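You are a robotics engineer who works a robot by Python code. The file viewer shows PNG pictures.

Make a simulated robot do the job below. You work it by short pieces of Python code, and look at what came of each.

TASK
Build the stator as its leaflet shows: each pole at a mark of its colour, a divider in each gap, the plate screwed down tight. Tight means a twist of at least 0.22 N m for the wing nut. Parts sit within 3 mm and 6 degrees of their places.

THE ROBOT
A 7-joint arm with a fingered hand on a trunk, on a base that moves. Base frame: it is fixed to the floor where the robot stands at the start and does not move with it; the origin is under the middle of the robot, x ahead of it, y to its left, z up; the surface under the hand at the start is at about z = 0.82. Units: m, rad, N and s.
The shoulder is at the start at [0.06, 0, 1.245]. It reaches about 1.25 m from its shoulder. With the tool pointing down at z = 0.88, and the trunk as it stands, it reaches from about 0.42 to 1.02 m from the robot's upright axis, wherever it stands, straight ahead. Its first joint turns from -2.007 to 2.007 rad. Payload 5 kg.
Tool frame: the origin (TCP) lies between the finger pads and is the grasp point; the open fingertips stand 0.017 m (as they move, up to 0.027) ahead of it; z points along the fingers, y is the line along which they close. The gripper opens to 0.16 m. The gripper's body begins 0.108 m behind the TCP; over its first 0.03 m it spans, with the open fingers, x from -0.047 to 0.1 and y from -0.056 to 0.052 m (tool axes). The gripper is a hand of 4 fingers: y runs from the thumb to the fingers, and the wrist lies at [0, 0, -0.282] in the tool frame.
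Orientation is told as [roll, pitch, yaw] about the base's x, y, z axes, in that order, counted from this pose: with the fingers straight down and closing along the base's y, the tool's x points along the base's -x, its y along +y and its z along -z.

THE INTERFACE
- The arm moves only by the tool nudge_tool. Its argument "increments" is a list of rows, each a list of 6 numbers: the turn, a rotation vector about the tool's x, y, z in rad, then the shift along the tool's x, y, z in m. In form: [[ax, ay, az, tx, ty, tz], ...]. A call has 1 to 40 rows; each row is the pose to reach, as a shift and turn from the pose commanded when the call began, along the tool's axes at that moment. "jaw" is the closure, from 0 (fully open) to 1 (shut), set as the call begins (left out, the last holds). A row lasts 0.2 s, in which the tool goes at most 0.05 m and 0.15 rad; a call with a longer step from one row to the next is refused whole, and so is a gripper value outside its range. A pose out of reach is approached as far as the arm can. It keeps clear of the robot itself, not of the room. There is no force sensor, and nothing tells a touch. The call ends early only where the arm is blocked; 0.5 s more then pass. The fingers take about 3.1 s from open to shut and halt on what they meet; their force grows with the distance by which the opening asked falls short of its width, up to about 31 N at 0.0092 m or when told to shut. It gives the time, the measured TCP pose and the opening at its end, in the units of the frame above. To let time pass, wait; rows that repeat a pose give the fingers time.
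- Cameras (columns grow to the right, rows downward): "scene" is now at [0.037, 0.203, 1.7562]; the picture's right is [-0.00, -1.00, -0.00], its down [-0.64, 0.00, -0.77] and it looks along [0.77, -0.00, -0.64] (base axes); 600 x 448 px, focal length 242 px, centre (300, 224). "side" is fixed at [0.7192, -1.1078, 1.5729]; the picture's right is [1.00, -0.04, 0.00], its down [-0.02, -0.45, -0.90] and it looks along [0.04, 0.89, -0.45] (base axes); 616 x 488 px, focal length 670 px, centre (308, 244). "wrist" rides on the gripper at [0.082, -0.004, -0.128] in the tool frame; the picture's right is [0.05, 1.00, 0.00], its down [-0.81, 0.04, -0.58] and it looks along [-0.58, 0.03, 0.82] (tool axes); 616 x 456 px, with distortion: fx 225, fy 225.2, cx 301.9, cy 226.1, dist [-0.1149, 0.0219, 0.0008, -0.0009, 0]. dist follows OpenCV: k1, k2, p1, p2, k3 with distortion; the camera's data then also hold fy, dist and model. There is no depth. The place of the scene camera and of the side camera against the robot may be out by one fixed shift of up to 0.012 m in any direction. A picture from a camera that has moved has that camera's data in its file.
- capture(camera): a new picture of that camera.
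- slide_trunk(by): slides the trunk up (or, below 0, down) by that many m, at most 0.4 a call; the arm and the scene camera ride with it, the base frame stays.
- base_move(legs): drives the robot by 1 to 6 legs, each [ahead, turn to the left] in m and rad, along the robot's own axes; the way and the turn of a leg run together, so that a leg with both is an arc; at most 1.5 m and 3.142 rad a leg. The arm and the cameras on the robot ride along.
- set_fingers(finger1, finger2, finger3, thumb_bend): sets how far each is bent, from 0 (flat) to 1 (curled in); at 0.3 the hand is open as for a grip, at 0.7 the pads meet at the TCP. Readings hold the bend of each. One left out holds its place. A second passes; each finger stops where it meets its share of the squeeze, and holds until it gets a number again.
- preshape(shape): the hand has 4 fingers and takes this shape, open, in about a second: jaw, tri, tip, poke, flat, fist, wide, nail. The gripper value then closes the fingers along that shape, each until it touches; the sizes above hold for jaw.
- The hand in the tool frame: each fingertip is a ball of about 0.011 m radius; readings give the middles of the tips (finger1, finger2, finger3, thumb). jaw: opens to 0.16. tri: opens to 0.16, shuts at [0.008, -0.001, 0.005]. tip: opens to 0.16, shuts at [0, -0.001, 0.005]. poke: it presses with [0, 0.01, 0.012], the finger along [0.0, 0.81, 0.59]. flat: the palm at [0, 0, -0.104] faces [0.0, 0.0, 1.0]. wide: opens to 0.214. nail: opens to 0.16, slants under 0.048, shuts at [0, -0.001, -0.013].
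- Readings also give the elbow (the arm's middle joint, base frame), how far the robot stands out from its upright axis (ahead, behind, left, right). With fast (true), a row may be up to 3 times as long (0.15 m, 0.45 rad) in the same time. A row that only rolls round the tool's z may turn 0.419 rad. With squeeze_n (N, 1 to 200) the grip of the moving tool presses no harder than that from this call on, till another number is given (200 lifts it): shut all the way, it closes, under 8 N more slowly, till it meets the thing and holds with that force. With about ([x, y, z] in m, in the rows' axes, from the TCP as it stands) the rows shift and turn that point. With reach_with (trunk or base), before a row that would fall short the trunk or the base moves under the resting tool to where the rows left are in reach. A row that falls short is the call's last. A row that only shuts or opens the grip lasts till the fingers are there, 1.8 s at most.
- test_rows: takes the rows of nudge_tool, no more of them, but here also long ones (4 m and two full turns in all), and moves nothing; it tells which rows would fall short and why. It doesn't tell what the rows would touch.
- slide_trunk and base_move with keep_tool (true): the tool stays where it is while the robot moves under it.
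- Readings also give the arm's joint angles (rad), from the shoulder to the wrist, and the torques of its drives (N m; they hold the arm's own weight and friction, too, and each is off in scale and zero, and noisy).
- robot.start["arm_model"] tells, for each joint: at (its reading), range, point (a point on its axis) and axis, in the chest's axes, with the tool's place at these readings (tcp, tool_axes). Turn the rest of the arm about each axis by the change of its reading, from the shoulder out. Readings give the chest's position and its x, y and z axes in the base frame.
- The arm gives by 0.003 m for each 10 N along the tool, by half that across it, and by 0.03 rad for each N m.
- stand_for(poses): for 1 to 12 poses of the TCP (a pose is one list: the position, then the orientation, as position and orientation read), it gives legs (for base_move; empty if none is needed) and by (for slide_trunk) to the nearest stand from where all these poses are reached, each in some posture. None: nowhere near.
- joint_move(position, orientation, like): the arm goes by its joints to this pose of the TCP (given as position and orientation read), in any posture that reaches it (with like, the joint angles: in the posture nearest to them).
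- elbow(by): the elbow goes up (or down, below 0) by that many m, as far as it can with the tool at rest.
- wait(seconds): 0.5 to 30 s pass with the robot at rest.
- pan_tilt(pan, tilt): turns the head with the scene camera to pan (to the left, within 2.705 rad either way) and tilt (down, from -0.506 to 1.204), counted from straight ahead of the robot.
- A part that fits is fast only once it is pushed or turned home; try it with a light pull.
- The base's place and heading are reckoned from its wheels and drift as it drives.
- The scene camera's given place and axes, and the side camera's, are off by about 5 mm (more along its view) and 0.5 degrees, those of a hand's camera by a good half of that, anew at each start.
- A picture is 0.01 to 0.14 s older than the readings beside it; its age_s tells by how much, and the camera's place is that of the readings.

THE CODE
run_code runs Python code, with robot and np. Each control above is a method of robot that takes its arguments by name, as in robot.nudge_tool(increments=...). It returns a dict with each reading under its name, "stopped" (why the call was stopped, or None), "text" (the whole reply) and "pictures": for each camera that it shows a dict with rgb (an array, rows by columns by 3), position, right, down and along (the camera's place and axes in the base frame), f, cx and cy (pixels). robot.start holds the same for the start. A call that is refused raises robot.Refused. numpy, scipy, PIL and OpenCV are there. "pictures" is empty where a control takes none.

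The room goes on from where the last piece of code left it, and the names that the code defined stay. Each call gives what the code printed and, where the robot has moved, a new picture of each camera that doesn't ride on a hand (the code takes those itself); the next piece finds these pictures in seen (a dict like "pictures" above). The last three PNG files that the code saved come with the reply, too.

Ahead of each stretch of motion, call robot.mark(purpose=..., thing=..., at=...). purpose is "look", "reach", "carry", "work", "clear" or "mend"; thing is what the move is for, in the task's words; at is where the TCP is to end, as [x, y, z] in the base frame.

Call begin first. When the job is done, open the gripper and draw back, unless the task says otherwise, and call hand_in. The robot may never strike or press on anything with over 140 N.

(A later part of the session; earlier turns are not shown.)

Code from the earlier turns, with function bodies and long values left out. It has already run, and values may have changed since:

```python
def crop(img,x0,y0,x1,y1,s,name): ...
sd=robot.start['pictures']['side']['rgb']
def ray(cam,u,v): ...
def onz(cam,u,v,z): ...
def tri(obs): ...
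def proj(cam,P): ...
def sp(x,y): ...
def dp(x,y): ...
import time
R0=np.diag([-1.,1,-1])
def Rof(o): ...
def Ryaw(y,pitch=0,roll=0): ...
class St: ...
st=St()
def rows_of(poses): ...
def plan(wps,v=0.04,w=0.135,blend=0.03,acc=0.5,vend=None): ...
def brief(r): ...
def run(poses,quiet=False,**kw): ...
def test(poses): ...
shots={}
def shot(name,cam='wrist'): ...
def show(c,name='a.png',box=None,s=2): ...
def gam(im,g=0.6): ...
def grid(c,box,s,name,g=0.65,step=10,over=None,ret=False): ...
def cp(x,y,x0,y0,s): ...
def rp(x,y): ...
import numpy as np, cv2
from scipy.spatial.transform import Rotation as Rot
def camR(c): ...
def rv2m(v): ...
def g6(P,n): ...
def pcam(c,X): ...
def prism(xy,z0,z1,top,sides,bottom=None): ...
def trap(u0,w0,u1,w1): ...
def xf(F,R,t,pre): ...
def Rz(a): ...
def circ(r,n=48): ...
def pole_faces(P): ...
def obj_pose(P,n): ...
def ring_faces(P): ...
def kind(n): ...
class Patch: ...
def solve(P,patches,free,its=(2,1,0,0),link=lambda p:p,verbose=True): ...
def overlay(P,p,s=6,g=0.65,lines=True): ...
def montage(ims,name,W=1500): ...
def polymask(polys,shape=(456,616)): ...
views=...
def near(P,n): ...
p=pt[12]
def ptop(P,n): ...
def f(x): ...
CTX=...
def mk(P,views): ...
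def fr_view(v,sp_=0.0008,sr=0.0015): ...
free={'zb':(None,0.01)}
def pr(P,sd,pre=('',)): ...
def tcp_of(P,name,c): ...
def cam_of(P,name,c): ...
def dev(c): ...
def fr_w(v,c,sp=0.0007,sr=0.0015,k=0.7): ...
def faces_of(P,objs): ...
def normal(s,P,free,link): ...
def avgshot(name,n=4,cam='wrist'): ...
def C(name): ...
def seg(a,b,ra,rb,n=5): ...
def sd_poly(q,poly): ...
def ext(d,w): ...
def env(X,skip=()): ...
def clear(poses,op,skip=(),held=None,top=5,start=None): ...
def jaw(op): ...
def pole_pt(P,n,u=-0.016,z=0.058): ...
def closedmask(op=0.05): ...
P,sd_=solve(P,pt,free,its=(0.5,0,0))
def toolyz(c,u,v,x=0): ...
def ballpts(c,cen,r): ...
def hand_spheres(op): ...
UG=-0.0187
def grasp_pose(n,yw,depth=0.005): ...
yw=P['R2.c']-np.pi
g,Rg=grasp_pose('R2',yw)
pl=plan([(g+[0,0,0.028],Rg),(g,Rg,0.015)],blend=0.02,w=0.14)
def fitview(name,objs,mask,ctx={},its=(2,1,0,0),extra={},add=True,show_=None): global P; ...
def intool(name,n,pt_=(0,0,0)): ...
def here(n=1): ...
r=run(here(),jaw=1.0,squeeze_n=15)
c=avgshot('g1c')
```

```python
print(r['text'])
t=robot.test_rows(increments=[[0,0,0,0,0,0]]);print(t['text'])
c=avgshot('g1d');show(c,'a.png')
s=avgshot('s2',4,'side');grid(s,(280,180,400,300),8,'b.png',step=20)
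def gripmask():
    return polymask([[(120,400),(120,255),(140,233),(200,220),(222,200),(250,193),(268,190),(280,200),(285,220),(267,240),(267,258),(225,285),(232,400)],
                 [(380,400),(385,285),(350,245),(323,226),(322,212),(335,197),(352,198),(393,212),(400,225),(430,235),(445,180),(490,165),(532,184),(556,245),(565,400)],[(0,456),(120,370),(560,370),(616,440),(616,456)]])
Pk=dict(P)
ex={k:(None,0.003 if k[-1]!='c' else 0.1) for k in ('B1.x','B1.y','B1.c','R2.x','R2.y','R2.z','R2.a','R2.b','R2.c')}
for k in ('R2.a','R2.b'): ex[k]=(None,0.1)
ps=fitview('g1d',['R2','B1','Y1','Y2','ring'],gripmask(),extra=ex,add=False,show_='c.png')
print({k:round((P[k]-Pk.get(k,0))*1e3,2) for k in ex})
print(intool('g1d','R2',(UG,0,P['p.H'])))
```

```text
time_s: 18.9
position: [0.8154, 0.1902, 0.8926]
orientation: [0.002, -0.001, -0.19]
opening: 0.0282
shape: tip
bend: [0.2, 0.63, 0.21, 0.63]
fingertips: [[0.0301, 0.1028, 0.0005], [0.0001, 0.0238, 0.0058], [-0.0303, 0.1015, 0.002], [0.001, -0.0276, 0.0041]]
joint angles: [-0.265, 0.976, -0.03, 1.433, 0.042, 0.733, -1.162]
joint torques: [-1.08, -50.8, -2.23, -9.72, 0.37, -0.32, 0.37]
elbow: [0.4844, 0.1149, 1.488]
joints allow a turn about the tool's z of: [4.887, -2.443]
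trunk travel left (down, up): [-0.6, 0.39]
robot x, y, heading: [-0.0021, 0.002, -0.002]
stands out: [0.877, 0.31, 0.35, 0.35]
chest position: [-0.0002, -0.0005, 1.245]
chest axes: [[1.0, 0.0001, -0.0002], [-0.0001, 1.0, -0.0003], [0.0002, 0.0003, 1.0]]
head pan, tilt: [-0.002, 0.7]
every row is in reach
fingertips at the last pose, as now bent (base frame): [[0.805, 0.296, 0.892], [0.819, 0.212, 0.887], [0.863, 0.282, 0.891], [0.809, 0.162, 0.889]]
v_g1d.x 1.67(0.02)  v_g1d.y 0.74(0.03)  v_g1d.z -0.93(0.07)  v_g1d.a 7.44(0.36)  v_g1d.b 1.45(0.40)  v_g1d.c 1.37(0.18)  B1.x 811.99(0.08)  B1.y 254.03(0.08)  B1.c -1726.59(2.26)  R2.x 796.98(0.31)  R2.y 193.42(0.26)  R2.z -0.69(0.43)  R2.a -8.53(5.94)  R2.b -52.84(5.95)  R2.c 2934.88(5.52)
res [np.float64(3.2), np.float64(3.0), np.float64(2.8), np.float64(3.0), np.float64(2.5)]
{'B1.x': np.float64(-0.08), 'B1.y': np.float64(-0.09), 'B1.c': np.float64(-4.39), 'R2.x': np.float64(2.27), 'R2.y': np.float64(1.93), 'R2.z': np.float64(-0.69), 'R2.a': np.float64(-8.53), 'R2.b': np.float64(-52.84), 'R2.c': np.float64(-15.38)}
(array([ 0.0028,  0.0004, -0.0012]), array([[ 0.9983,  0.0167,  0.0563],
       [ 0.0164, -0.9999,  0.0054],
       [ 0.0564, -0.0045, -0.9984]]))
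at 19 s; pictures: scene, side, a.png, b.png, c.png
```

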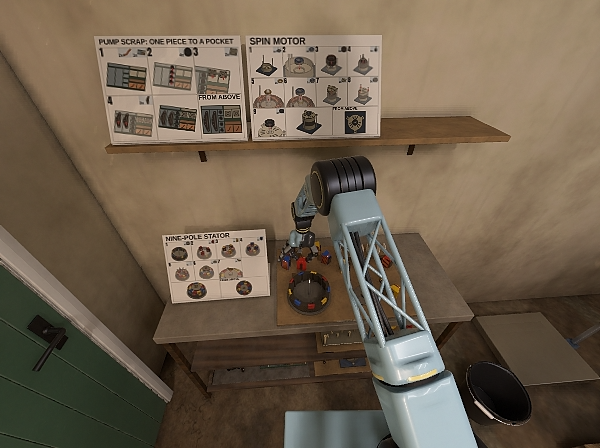

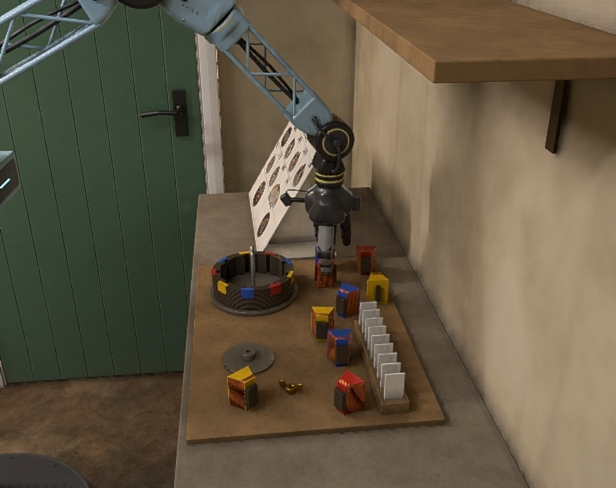

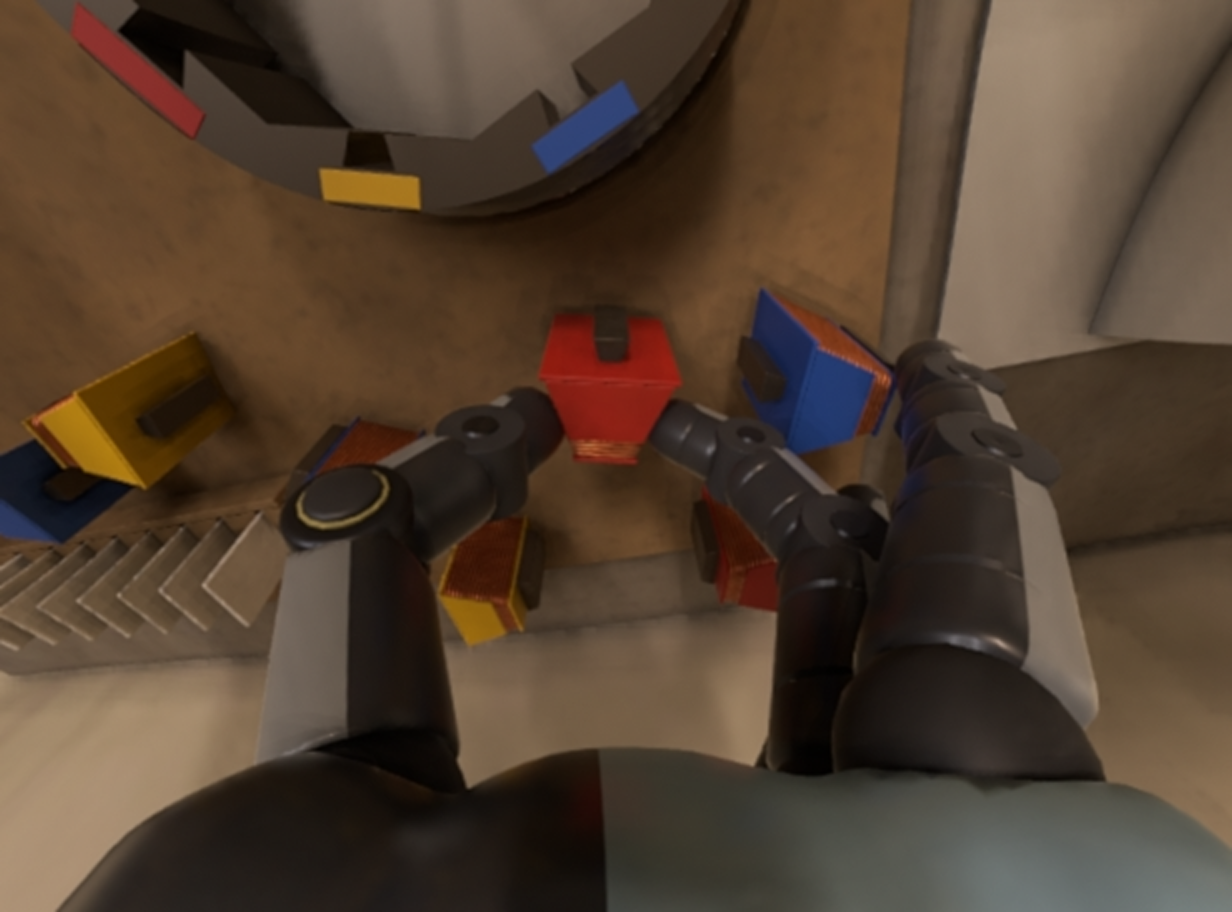

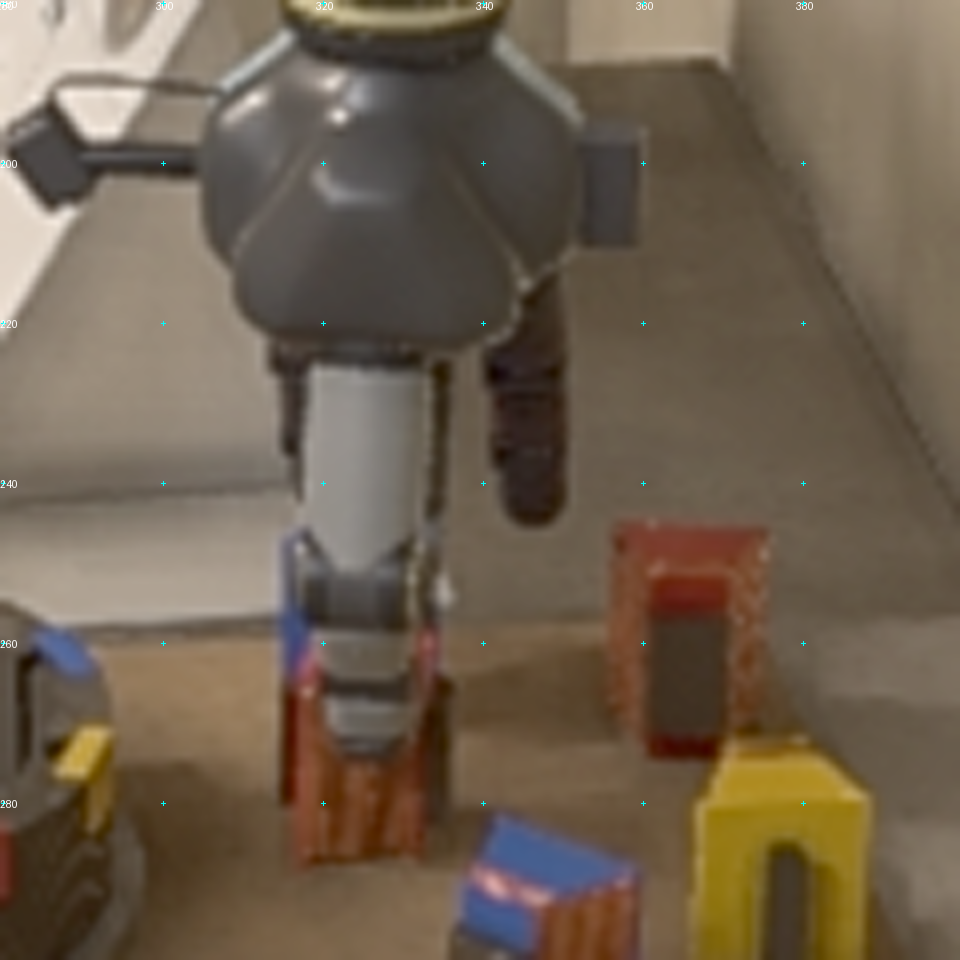

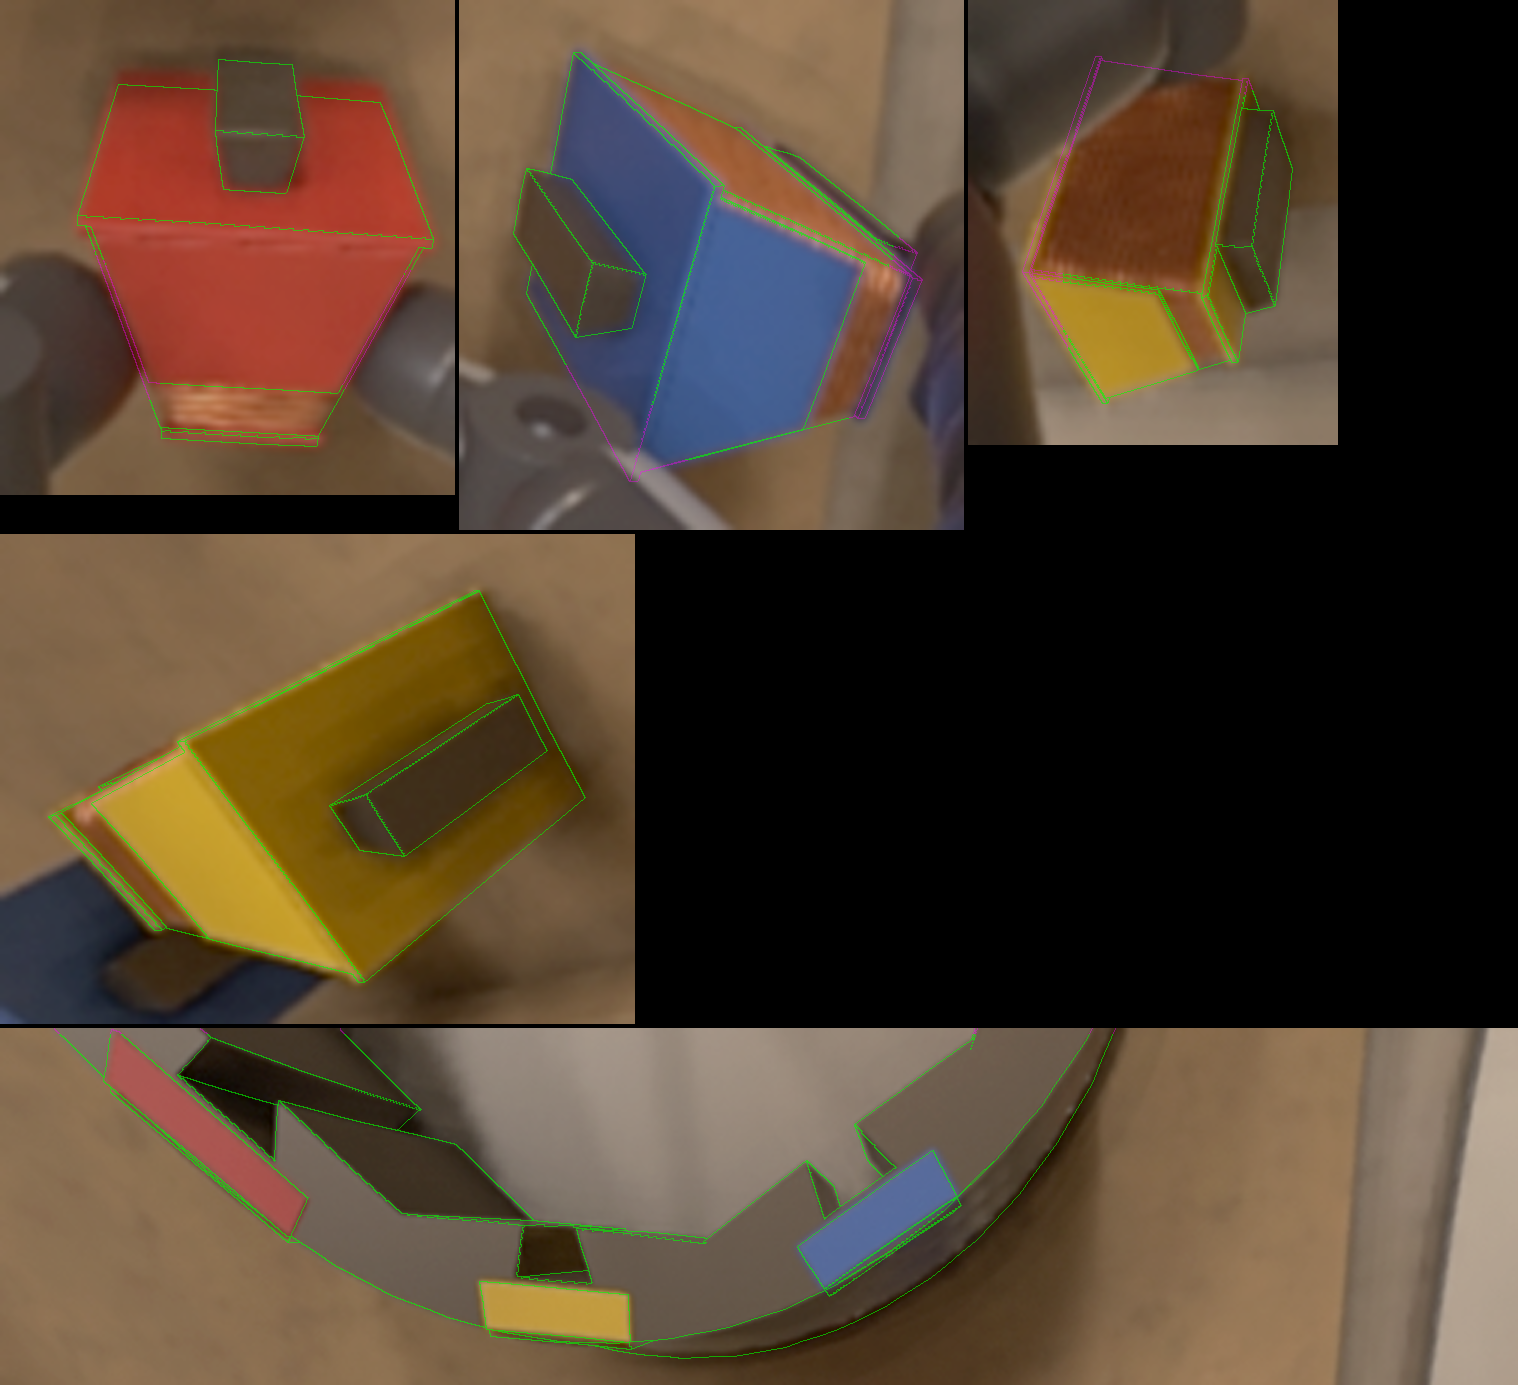

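```python
P=dict(Pk)
for k in ('p.t','p.e'): free[k]=(P[k],0.0005)
pt=mk(P,views);t0=time.time();P,sd_=solve(P,pt,free,its=(0.5,0,0));print(time.time()-t0)
pr(P,sd_)
def fit6(name,n,mask,P0,its=(1,0.5,0,0,0),ctx=[],sp=0.003,sr=0.05,gs=14):
    ex={n+'.'+k:(None,sp if k in 'xyz' else sr) for k in 'xyzabc'}
    p=Patch(P0,name,shots[name],[n],ctx=ctx,mask=mask,ss=6,gs=gs)
    Q,sd=solve(P0,[p],ex,its=its,verbose=False);return Q,sd,p
Q,sd,p=fit6('g1','R2',closedmask(),P);print({k:round((Q[k]-P.get(k,0))*1e3,2) for k in sd});pr(Q,sd);i1=overlay(Q,p,7)
Pk=dict(P)
ps=fitview('g1d',['B1','Y1','Y2','ring'],gripmask(),add=False)
Q,sd,p=fit6('g1d','R2',gripmask(),{**P,'R2.y':P['R2.y']+0.0015});print({k:round((Q[k]-P.get(k,0))*1e3,2) for k in sd});pr(Q,sd)
montage([i1,overlay(Q,p,7)],'a.png')
```

```text
Traceback (most recent call last):
  File "code24", line 4, in <module>
    pt=mk(P,views);t0=time.time();P,sd_=solve(P,pt,free,its=(0.5,0,0));print(time.time()-t0)
                                        ~~~~~^^^^^^^^^^^^^^^^^^^^^^^^^
Exception: cw top
at 19 s; pictures: none, as the robot has not moved
```

```python
free.pop('p.t');P['p.t']=0.0015
pt=mk(P,views);t0=time.time();P,sd_=solve(P,pt,free,its=(0.5,0,0));print(time.time()-t0)
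pr(P,sd_)
def fit6(name,n,mask,P0,its=(1,0.5,0,0,0),ctx=[],sp=0.003,sr=0.05,gs=14):
    ex={n+'.'+k:(None,sp if k in 'xyz' else sr) for k in 'xyzabc'}
    p=Patch(P0,name,shots[name],[n],ctx=ctx,mask=mask,ss=6,gs=gs)
    Q,sd=solve(P0,[p],ex,its=its,verbose=False);return Q,sd,p
Q,sd,p=fit6('g1','R2',closedmask(),P);print({k:round((Q[k]-P.get(k,0))*1e3,2) for k in sd});pr(Q,sd);i1=overlay(Q,p,7)
Pk=dict(P)
ps=fitview('g1d',['B1','Y1','Y2','ring'],gripmask(),add=False)
Q,sd,p=fit6('g1d','R2',gripmask(),{**P,'R2.y':P['R2.y']+0.0015});print({k:round((Q[k]-P.get(k,0))*1e3,2) for k in sd});pr(Q,sd)
montage([i1,overlay(Q,p,7)],'a.png')
```

```text
ex 0.5 res 3.04 maxstep Y2.c 0.00428
ex 0 res 3.51 maxstep R1.c 0.0059
ex 0 res 3.53 maxstep B2.c 0.00305
31.867090225219727
zb 835.53(1.39)  R2.x 794.58(0.55)  R2.y 191.69(0.59)  R2.c 2951.66(2.95)  B1.x 811.86(0.56)  B1.y 254.50(0.60)  B1.c -1722.92(2.29)  R1.x 906.58(0.60)  R1.y 263.03(0.65)  R1.c 1458.86(5.58)  Y1.x 912.31(0.55)  Y1.y 102.02(0.64)  Y1.c -1555.07(2.61)  B2.x 854.56(0.55)  B2.y 82.19(0.61)  B2.c 840.49(3.01)  Y2.x 791.39(0.57)  Y2.y 2.86(0.60)  Y2.c 1448.23(2.76)  B3.x 816.51(0.62)  B3.y -76.13(0.61)  B3.c 1629.51(5.29)  R3.x 831.71(0.71)  R3.y -213.16(0.63)  R3.c 661.78(4.89)  Y3.x 637.64(0.68)  Y3.y -191.66(0.59)  Y3.c 2276.13(2.93)  ring.x 651.53(0.54)  ring.y 162.67(0.57)  ring.c 3211.35(1.27)  p.H 58.53(0.05)  p.L 32.30(0.04)  p.Wb 44.35(0.06)  p.Wf 21.71(0.06)  p.ec 1.11(0.04)  p.cap 23.44(0.04)  p.s 6.58(0.09)  p.Ws 18.58(0.20)  p.Ws2 22.47(0.15)  p.z0 10.12(0.21)  p.z1 47.06(0.13)  p.k 8.02(0.08)  p.k1 7.99(0.22)  p.k2 11.77(0.15)  p.kz0 10.66(0.28)  p.kz1 46.45(0.14)  r.ap 70.09(0.02)  r.Ro 87.95(0.03)  r.h 56.55(0.03)  r.hf 7.66(0.06)  r.s1 8.99(0.04)  r.s2 13.55(0.04)  r.sd 8.18(0.02)  r.m0 79.29(0.03)  r.m1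 86.75(0.03)  r.mw 25.47(0.03)  r.mh 17.41(0.09)  r.Rb 96.21(0.05)  r.rs 4.00(0.03)  r.hs 114.89(0.09)  he.x 0.86(0.57)  he.y -0.32(0.59)  he.z 0.43(1.37)  he.a -0.22(0.65)  he.b -5.40(0.69)  he.c -3.20(1.35)  v_p1.x 2.83(0.40)  v_p1.y 1.58(0.33)  v_p1.z -0.51(0.33)  v_p1.a -0.95(0.73)  v_p1.b 0.68(0.80)  v_p1.c -0.71(0.68)  v_p2.x 0.28(0.39)  v_p2.y -1.11(0.32)  v_p2.z 0.04(0.32)  v_p2.a -0.25(0.70)  v_p2.b -1.96(0.75)  v_p2.c -0.09(0.65)  v_leaf.x 0.01(0.64)  v_leaf.y -0.39(0.43)  v_leaf.z -0.48(0.53)  v_leaf.a 3.14(1.09)  v_leaf.b -2.38(1.01)  v_leaf.c -2.01(0.85)  v_w0.x 0.27(0.56)  v_w0.y 1.03(0.42)  v_w0.z -0.77(0.51)  v_w0.a 0.62(0.90)  v_w0.b -0.65(1.09)  v_w0.c 0.08(0.78)  v_side0.x -2.09(1.80)  v_side0.y 8.71(0.86)  v_side0.z 3.98(1.73)  v_side0.a 1.55(0.59)  v_side0.b 1.57(0.70)  v_side0.c -0.67(1.30)  r.m2 88.14(0.04)  v_a1.x 0.34(0.66)  v_a1.y -0.36(0.65)  v_a1.z 0.47(0.32)  v_a1.a 0.73(0.72)  v_a1.b -3.90(0.69)  v_a1.c -0.32(0.66)  v_g1.x 1.07(0.45)  v_g1.y -0.28(0.39)  v_g1.z -1.07(0.32)  v_g1.a 5.05(0.71)  v_g1.b 2.53(0.74)  v_g1.c 0.01(0.66)  p.e 0.44(0.06)
{'R2.x': np.float64(0.31), 'R2.y': np.float64(-0.0), 'R2.z': np.float64(-0.36), 'R2.a': np.float64(0.1), 'R2.b': np.float64(-8.86), 'R2.c': np.float64(-1.69)}
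R2.x 794.90(0.26)  R2.y 191.68(0.22)  R2.z -0.36(0.34)  R2.a 0.10(4.72)  R2.b -8.86(4.76)  R2.c 2949.97(4.84)
v_g1d.x 1.32(0.01)  v_g1d.y 0.98(0.02)  v_g1d.z -0.70(0.04)  v_g1d.a 6.00(0.24)  v_g1d.b 1.16(0.31)  v_g1d.c 1.60(0.13)
res [np.float64(3.1), np.float64(2.7), np.float64(2.9), np.float64(2.3)]
{'R2.x': np.float64(-0.47), 'R2.y': np.float64(2.44), 'R2.z': np.float64(0.27), 'R2.a': np.float64(-2.88), 'R2.b': np.float64(-5.98), 'R2.c': np.float64(-14.4)}
R2.x 794.12(0.27)  R2.y 194.13(0.22)  R2.z 0.27(0.35)  R2.a -2.88(4.99)  R2.b -5.98(5.05)  R2.c 2937.26(5.30)
at 19 s; pictures: a.png
```

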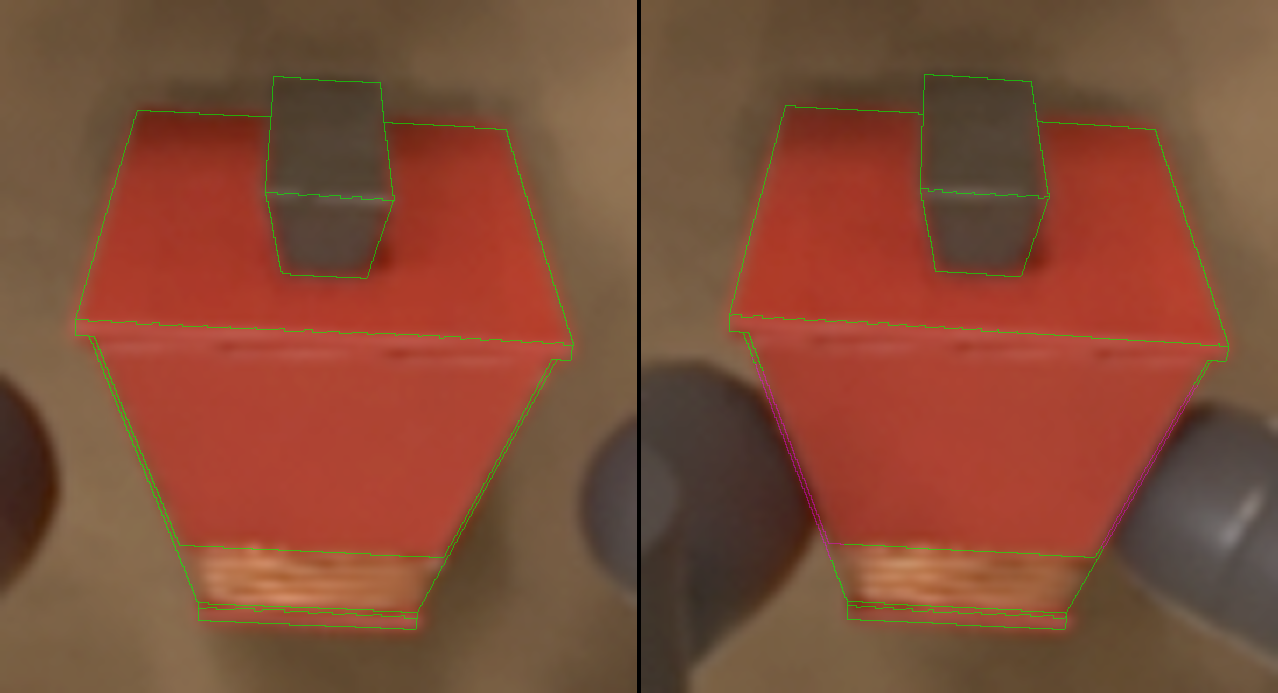

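```python
_hs=hand_spheres
GRIP=[False]
def hand_spheres(op):
    S=_hs(op)
    if GRIP[0]:
        S['f13']=np.vstack([S['f13']]+[np.array(seg((x,0.102,0.001),(x,0.095,-0.025),0.0105,0.0115,3)+seg((x,0.095,-0.025),(x,0.074,-0.06),0.0115,0.013)) for x in (0.03,-0.03)])
    return S
def set_obj(P,n,R,t):
    z=R[:,2];ax=np.cross([0,0,1],z);s=np.linalg.norm(ax);rv=ax/s*np.arcsin(s) if s>1e-9 else np.zeros(3)
    M=rv2m(rv).T@R;P.update({n+'.x':t[0],n+'.y':t[1],n+'.z':t[2]-P['zb'],n+'.a':rv[0],n+'.b':rv[1],n+'.c':np.arctan2(M[1,0],M[0,0])})
def get_hold(Q,name,n):
    p,R=tcp_of(Q,name,shots[name]);Ro,t=obj_pose(Q,n);return R.T@Ro,R.T@(t-p)
def slot_pose(k,r=0.0693,z=0.0077,v=0.):
    R=Rz(P['ring.c']+k*2*np.pi/9);return R,np.array([P['ring.x'],P['ring.y'],P['zb']+z])+R@np.array([r,v,0])
def tcp_for(pose,hold):
    R=pose[0]@hold[0].T;return pose[1]-R@hold[1],R
def held_spheres(hold):
    pts=[(u,v,z,0.004) for u,v in [(-0.004,0.018),(-0.004,-0.018),(-0.034,0.007),(-0.034,-0.007),(-0.018,0.0125),(-0.018,-0.0125)] for z in (0.004,0.02,0.04,0.054)]+[(0.004,0,0.0146,0.004)]
    a=np.array(pts);return np.c_[a[:,:3]@hold[0].T+hold[1],a[:,3]]
Q['R2.a']=Q['R2.b']=0;Q['R2.z']=0;Q['R2.x']+=0.0
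Q2,sd,p=fit6('g1d','R2',gripmask(),Q,sr=0.004,its=(0,0));hold=get_hold(Q2,'g1d','R2');print(hold)
ZPRE=P['r.h']-P['p.kz0']+0.003
tp,tR=tcp_for(slot_pose(0,0.068,ZPRE),hold);print(tp,Rot.from_matrix(tR@R0).as_euler('xyz'))
GRIP[0]=True
pl=plan([(st.p+[0,0,0.05],st.R,0.02),([0.76,0.18,1.03],st.R),(tp+[0,0,1.03-tp[2]],tR),(tp+[0,0,0.02],tR,0.025),(tp,tR,0.008)],blend=0.05)
clear(pl[2:],0.03,skip=['R2'],held=held_spheres(hold),start=pl[1])
```

```text
(array([[ 0.9999,  0.0142,  0.004 ],
       [ 0.0142, -0.9999,  0.0065],
       [ 0.0041, -0.0064, -1.    ]]), array([0.0209, 0.0005, 0.0574]))
[0.6048 0.1588 0.9417] [0.0065 0.004  0.084 ]
clear: held-ring -0.5@12, held-stud 20.2@6, f13-leaflet 24.1@0, f13-B1 25.3@0, held-B1 34.3@0 | rows 13
at 19 s; pictures: none, as the robot has not moved
```

```python
robot.mark(purpose='carry',thing='red pole',at=[float(tp[0]),float(tp[1]),0.901])
r=run(pl)
c=avgshot('i1');show(c,'a.png');print(np.round(np.array(dev(c))*1e3,1))
```

```text
t 22.4 pos [0.6061, 0.1617, 0.9406] ori [0.011, 0.004, 0.083] err mm [ 1.3  2.9 -1.1] rot [ 0.0045  0.0004 -0.001 ] open 0.0001 stopped None
  q [-0.262, 0.639, 0.023, 2.058, -0.007, 0.447, -1.367] tau [-0.81, -36.55, -1.04, -6.21, 0.42, -0.44, 0.33]
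  tips [[0.0295, 0.0969, 0.0037], [-0.0008, 0.0073, 0.0065], [-0.0293, 0.0942, 0.0041], [0.0003, -0.0101, 0.0035]] bend [0.25, 0.71, 0.27, 0.7]
[[ 2.3  2.4  0.2  5.7  0.5 -0.7]
 [ 1.3  2.9 -1.1  4.5  0.4 -1. ]]
at 22 s; pictures: scene, side, a.png
```

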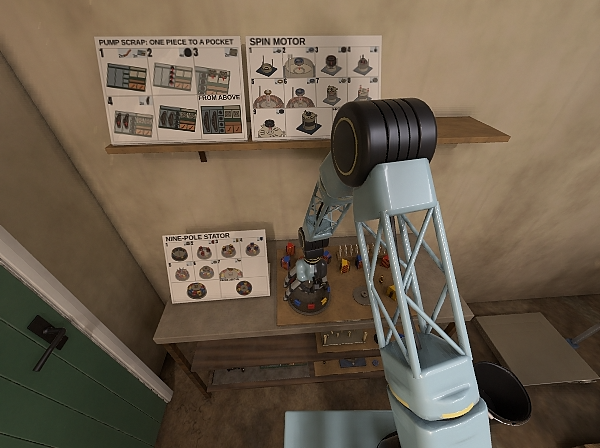

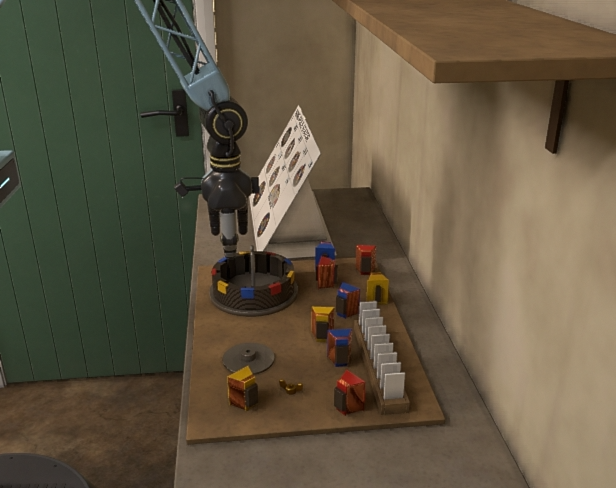

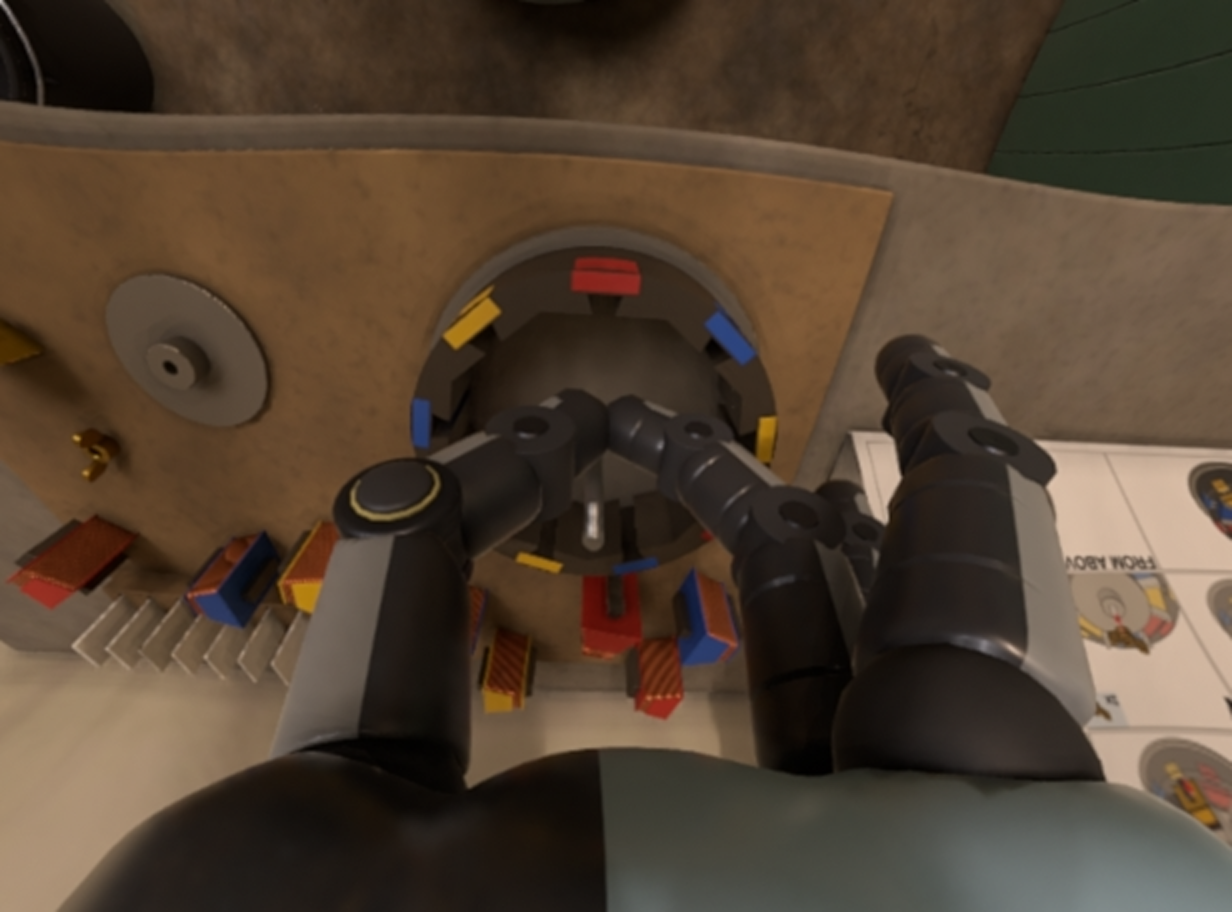

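```python
print(r['text'])
s=avgshot('side1',6,'side')
for k in 'xyzabc': P['v_side1.'+k]=P['v_side0.'+k]
P.update({k:Q2[k] for k in Q2 if k.startswith('R2.')});P['R2.a']=P['R2.b']=P['R2.z']=0;Pk=dict(P)
MI=polymask([[(130,400),(165,250),(175,235),(215,225),(245,203),(285,190),(320,194),(365,215),(400,238),(440,238),(436,180),(460,163),(500,180),(532,230),(555,400)],[(0,456),(120,370),(560,370),(616,440),(616,456)]])
m2=np.zeros((456,616),np.uint8);cv2.fillPoly(m2,[np.array([(238,400),(240,285),(290,250),(305,228),(330,250),(368,285),(374,400)])],1);MI=MI|(m2>0)
ps=fitview('i1',['ring','B1','R1','Y1','R3','B3'],MI,add=True,show_='b.png')
pp=[Patch(P,'i1',shots['i1'],['R2'],ctx=['ring','R1'],mask=MI,ss=6),Patch(P,'side1',s,['R2'],ctx=['B1'],ss=6)]
P,sd=solve(P,pp,{'R2.x':(None,0.01),'R2.y':(None,0.01),'R2.c':(None,0.2)},its=(2,1.5,1,0.5,0,0),verbose=False);print({k:round((P[k]-Pk[k])*1e3,2) for k in sd})
montage([overlay(P,p,8) for p in pp],'a.png')
for l in st.log[-3:]: print(l[2]['joint torques'],l[2]['opening'],l[2]['bend'])
```

```text
time_s: 22.4
position: [0.6061, 0.1617, 0.9406]
orientation: [0.011, 0.004, 0.083]
opening: 0.0001
shape: tip
bend: [0.25, 0.71, 0.27, 0.7]
fingertips: [[0.0295, 0.0969, 0.0037], [-0.0008, 0.0073, 0.0065], [-0.0293, 0.0942, 0.0041], [0.0003, -0.0101, 0.0035]]
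joint angles: [-0.262, 0.639, 0.023, 2.058, -0.007, 0.447, -1.367]
joint torques: [-0.81, -36.55, -1.04, -6.21, 0.42, -0.44, 0.33]
elbow: [0.3791, 0.0863, 1.6204]
joints allow a turn about the tool's z of: [5.411, -2.618]
trunk travel left (down, up): [-0.6, 0.39]
robot x, y, heading: [-0.0021, 0.002, -0.002]
stands out: [0.671, 0.31, 0.35, 0.35]
chest position: [-0.0003, -0.0003, 1.2449]
chest axes: [[1.0, 0.0, -0.0001], [0.0, 1.0, -0.0001], [0.0001, 0.0001, 1.0]]
head pan, tilt: [-0.002, 0.7]
v_i1.x 1.25(0.03)  v_i1.y 1.96(0.03)  v_i1.z -0.37(0.07)  v_i1.a 3.85(0.31)  v_i1.b 0.35(0.44)  v_i1.c -1.57(0.15)
res [np.float64(2.3), np.float64(2.8), np.float64(4.6), np.float64(3.4), np.float64(2.6), np.float64(3.4)]
{'R2.x': np.float64(2.7), 'R2.y': np.float64(-1.03), 'R2.c': np.float64(-21.79)}
[-1.69, -49.24, -1.97, -9.52, 0.33, -0.47, 0.15] 0.0509 [0.01, 0.58, 0.01, 0.57]
[-1.08, -50.8, -2.23, -9.72, 0.37, -0.32, 0.37] 0.0282 [0.2, 0.63, 0.21, 0.63]
[-0.81, -36.55, -1.04, -6.21, 0.42, -0.44, 0.33] 0.0001 [0.25, 0.71, 0.27, 0.7]
at 22 s; pictures: b.png, a.png
```

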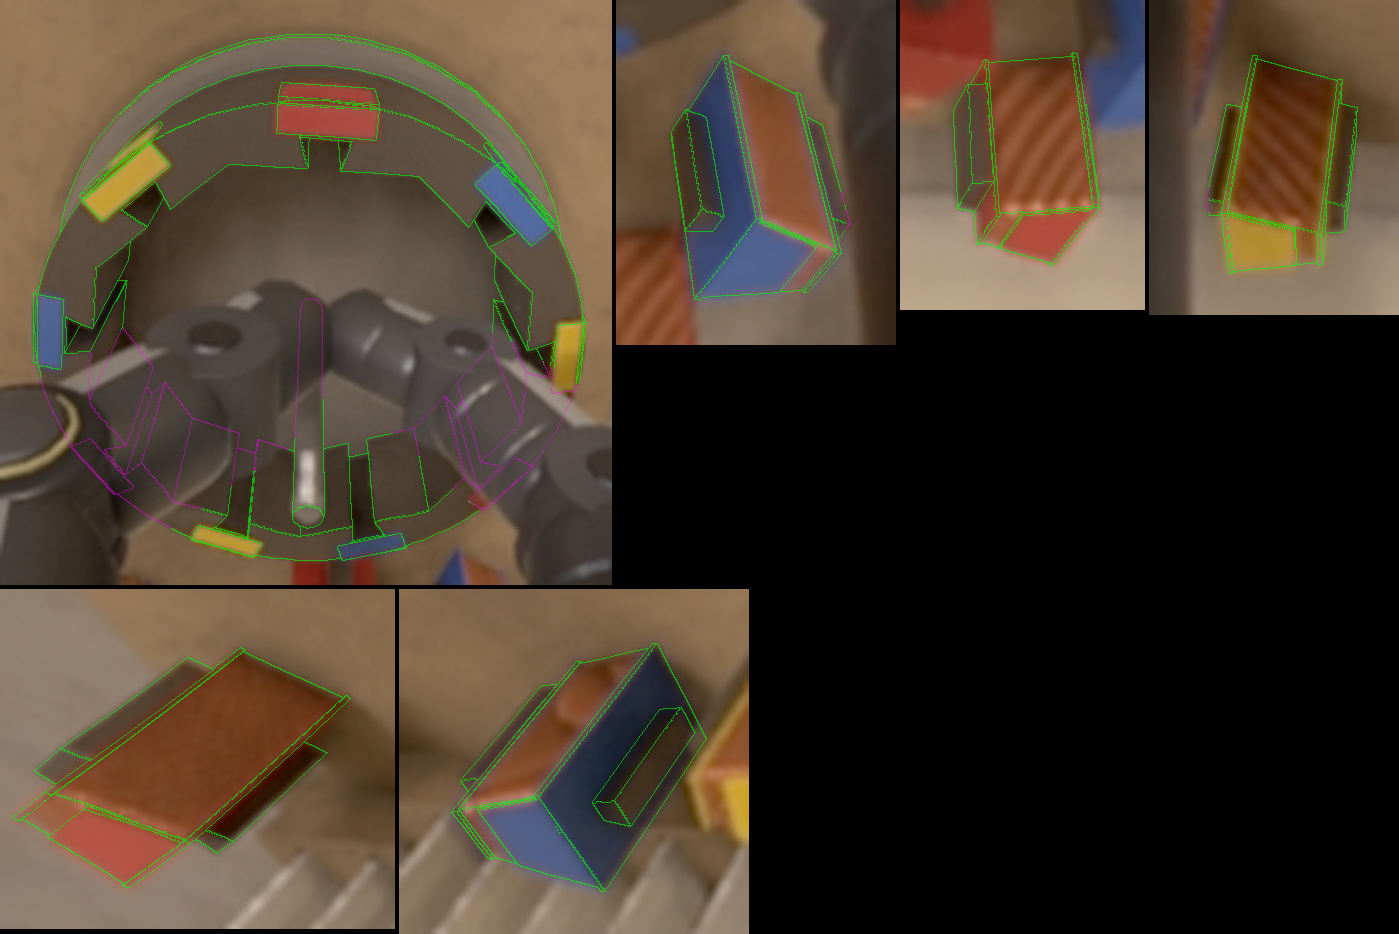

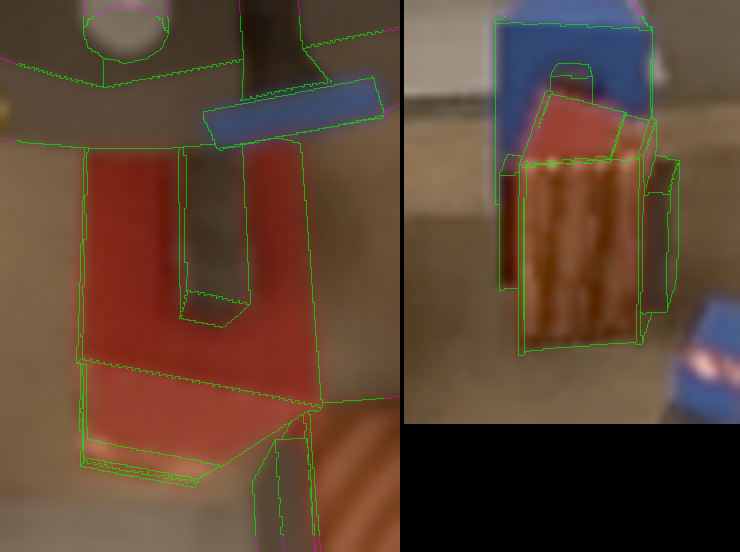

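```python
GRIP[0]=False
yw=P['R2.c']-np.pi;g,Rg=grasp_pose('R2',yw,0.007);print(g,np.degrees(yw))
pl=plan([(st.p+[0,0,0.045],st.R),(g+[-0.03,0,0.092],Rg),(g+[0,0,0.03],Rg,0.03),(g,Rg,0.015)],blend=0.04)
if clear(pl,0.048)>0.003:
    robot.mark(purpose='mend',thing='red pole',at=[float(a) for a in g])
    r=run(pl,jaw=jaw(0.048))
    c=avgshot('g2');print(np.round(np.array(dev(c))*1e3,1))
    ex={k:(None,0.004 if k[-1]!='c' else 0.1) for k in ('R2.x','R2.y','R2.c')}
    ps=fitview('g2',['R2','B1','Y1','Y2','ring'],closedmask(0.048),extra=ex,add=False,its=(1.5,1,0.5,0,0),show_='a.png')
    print(intool('g2','R2',(UG,0,P['p.H'])))
```

```text
[0.8151 0.1895 0.8921] -12.934488371466875
clear: f2-B1 6.4@11, th-R2 7.0@11, f2-R2 7.1@11, f13-B1 19.7@11, f13-leaflet 21.4@6 | rows 12
t 25.3 pos [0.817, 0.1911, 0.891] ori [0.003, 0.001, -0.225] err mm [ 1.9  1.6 -1.1] rot [0.0031 0.0003 0.0007] open 0.0468 stopped None
  q [-0.278, 0.981, -0.047, 1.424, 0.059, 0.735, -1.14] tau [-0.85, -49.87, -2.18, -9.62, 0.47, -0.34, 0.35]
  tips [[0.0301, 0.1254, -0.0149], [-0.0003, 0.0335, 0.0069], [-0.0304, 0.1252, -0.0153], [0.0, -0.0374, 0.0043]] bend [0.0, 0.58, 0.01, 0.58]
[[ 2.4  1.3 -0.8  0.6 -0.8  1. ]
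 [ 1.9  1.6 -1.1  3.1  0.3  0.7]]
v_g2.x 1.35(0.01)  v_g2.y 1.28(0.02)  v_g2.z -0.65(0.04)  v_g2.a 4.14(0.24)  v_g2.b 0.59(0.29)  v_g2.c 1.24(0.13)  R2.x 796.31(0.08)  R2.y 193.09(0.06)  R2.c 2914.36(3.97)
res [np.float64(3.0), np.float64(3.0), np.float64(2.8), np.float64(3.1), np.float64(2.4)]
(array([ 0.0014, -0.0022, -0.0027]), array([[ 1.    ,  0.0027,  0.0015],
       [ 0.0027, -1.    ,  0.0039],
       [ 0.0015, -0.0039, -1.    ]]))
at 25 s; pictures: scene, side, a.png
```

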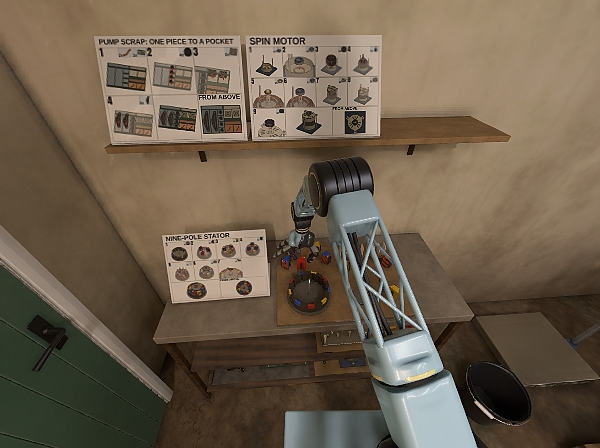

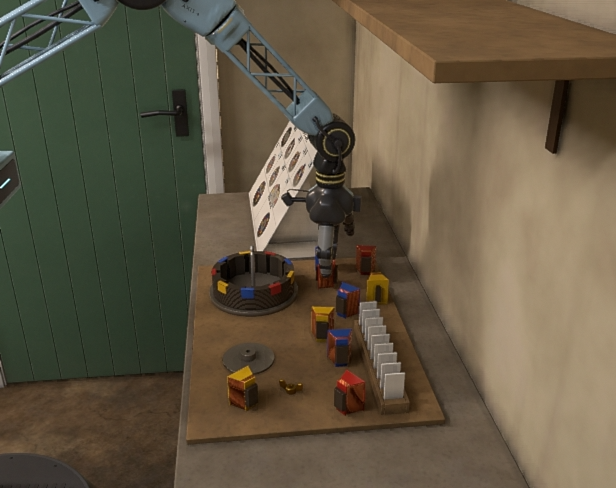

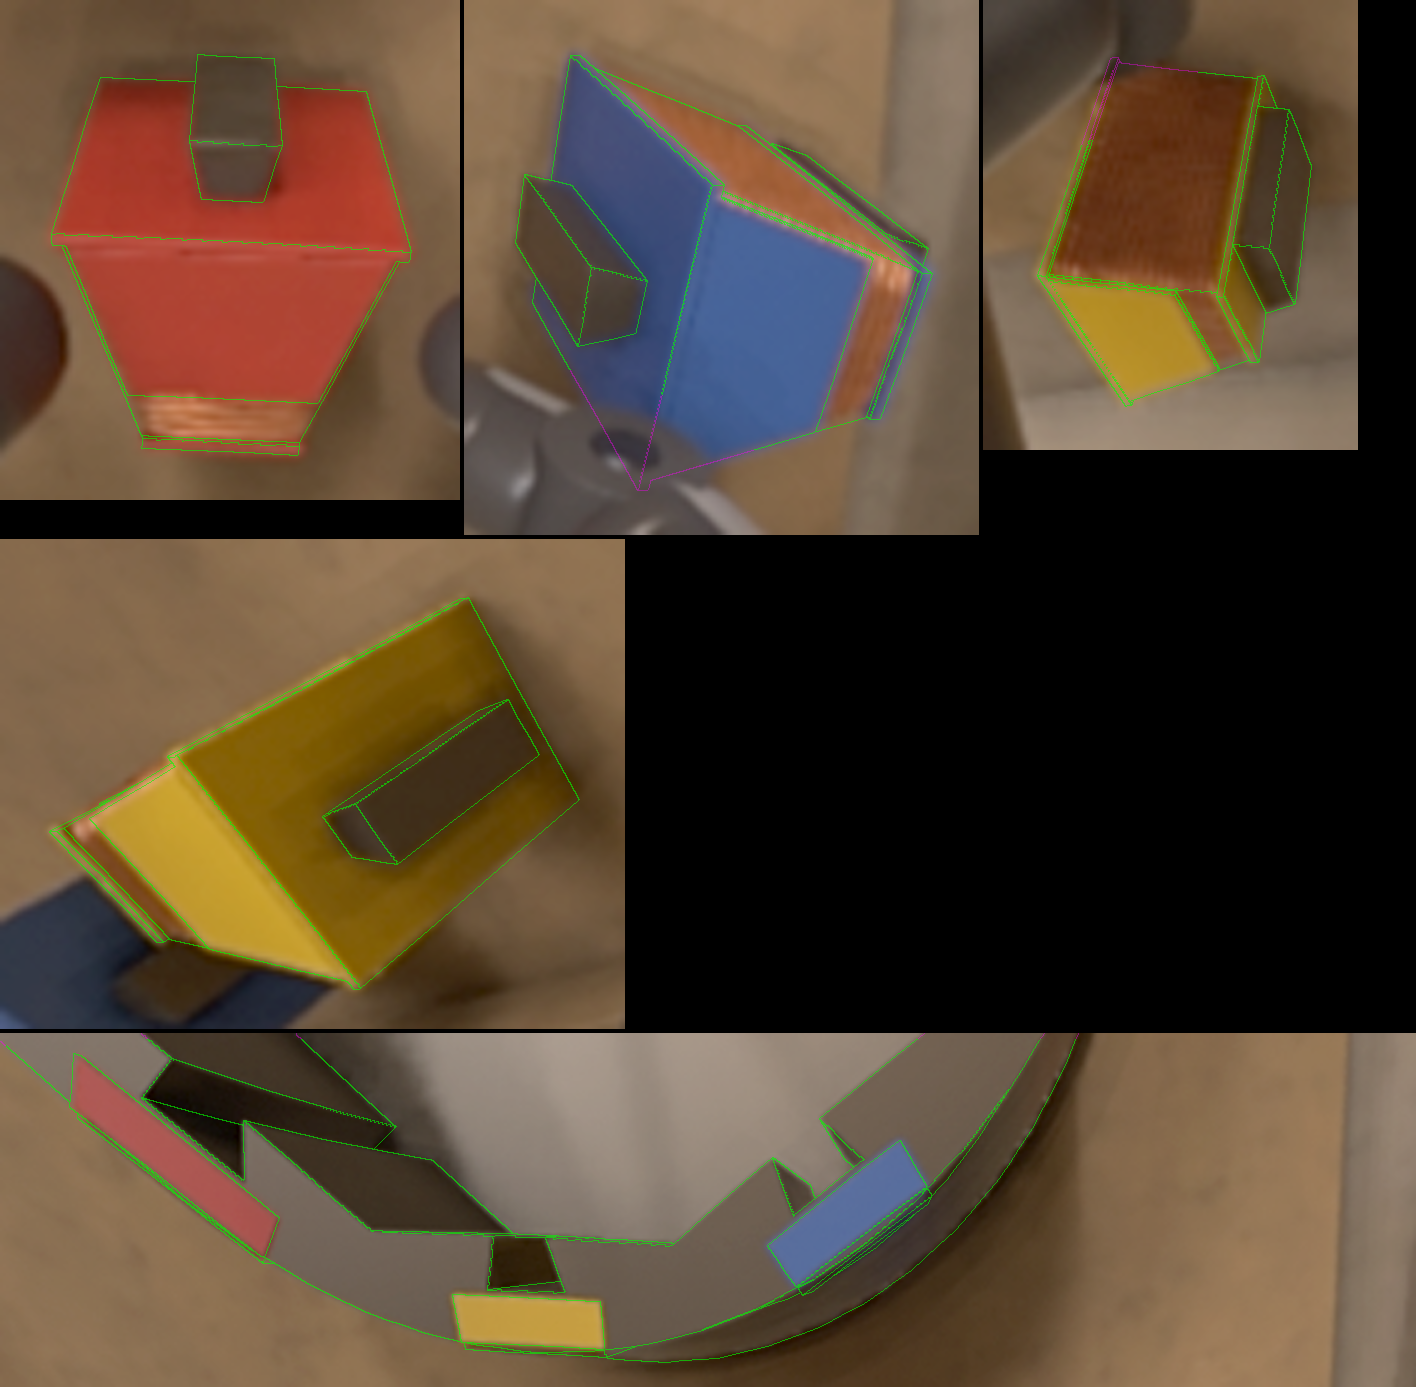

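```python
tg=st.p+st.R@np.array([0.0014,-0.002,0])
r=run([(tg,st.R)]*4,jaw=jaw(0.0215),squeeze_n=200)
c=avgshot('g2c');print(np.round(np.array(dev(c))*1e3,1))
ps=fitview('g2c',['B1','Y1','Y2','ring'],gripmask(),add=False)
Q,sd,p=fit6('g2c','R2',gripmask(),P);print({k:round((Q[k]-P.get(k,0))*1e3,2) for k in sd});print(get_hold(Q,'g2c','R2'))
montage([overlay(Q,p,7),grid(c,(200,120,560,300),2,'',ret=True,step=0).__array__()],'a.png')
```

```text
t 26.6 pos [0.8157, 0.1887, 0.8913] ori [0.003, 0.0, -0.225] err mm [ 2.5  0.9 -0.8] rot [ 0.0029 -0.0007  0.0007] open 0.03 stopped None
  q [-0.274, 0.979, -0.045, 1.431, 0.059, 0.73, -1.141] tau [-1.49, -49.68, -1.92, -9.95, 0.56, -0.28, 0.36]
  tips [[0.0301, 0.1117, -0.0034], [0.0002, 0.0224, 0.0055], [-0.0303, 0.1111, -0.0042], [0.0004, -0.0274, 0.003]] bend [0.13, 0.64, 0.13, 0.62]
[[ 4.3  1.2 -0.7  1.9 -2.   1.2]
 [ 2.5  0.9 -0.8  2.9 -0.7  0.7]]
v_g2c.x 2.15(0.01)  v_g2c.y 0.74(0.02)  v_g2c.z -0.42(0.04)  v_g2c.a 5.18(0.25)  v_g2c.b -0.64(0.32)  v_g2c.c 0.92(0.13)
res [np.float64(2.9), np.float64(3.0), np.float64(3.3), np.float64(2.5)]
{'R2.x': np.float64(-0.14), 'R2.y': np.float64(-0.0), 'R2.z': np.float64(0.3), 'R2.a': np.float64(-2.9), 'R2.b': np.float64(-12.12), 'R2.c': np.float64(-15.7)}
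(array([[ 0.9998,  0.0181,  0.013 ],
       [ 0.018 , -0.9998,  0.0053],
       [ 0.0131, -0.0051, -0.9999]]), array([ 0.0197, -0.0002,  0.0558]))
Traceback (most recent call last):
  File "code30", line 7, in <module>
    montage([overlay(Q,p,7),grid(c,(200,120,560,300),2,'',ret=True,step=0).__array__()],'a.png')
                            ^^^^^^^^^^^^^^^^^^^^^^^^^^^^^^^^^^^^^^^^^^^^^^^^^^^^^^^^
AttributeError: 'Image' object has no attribute '__array__'
at 27 s; pictures: scene, side
```

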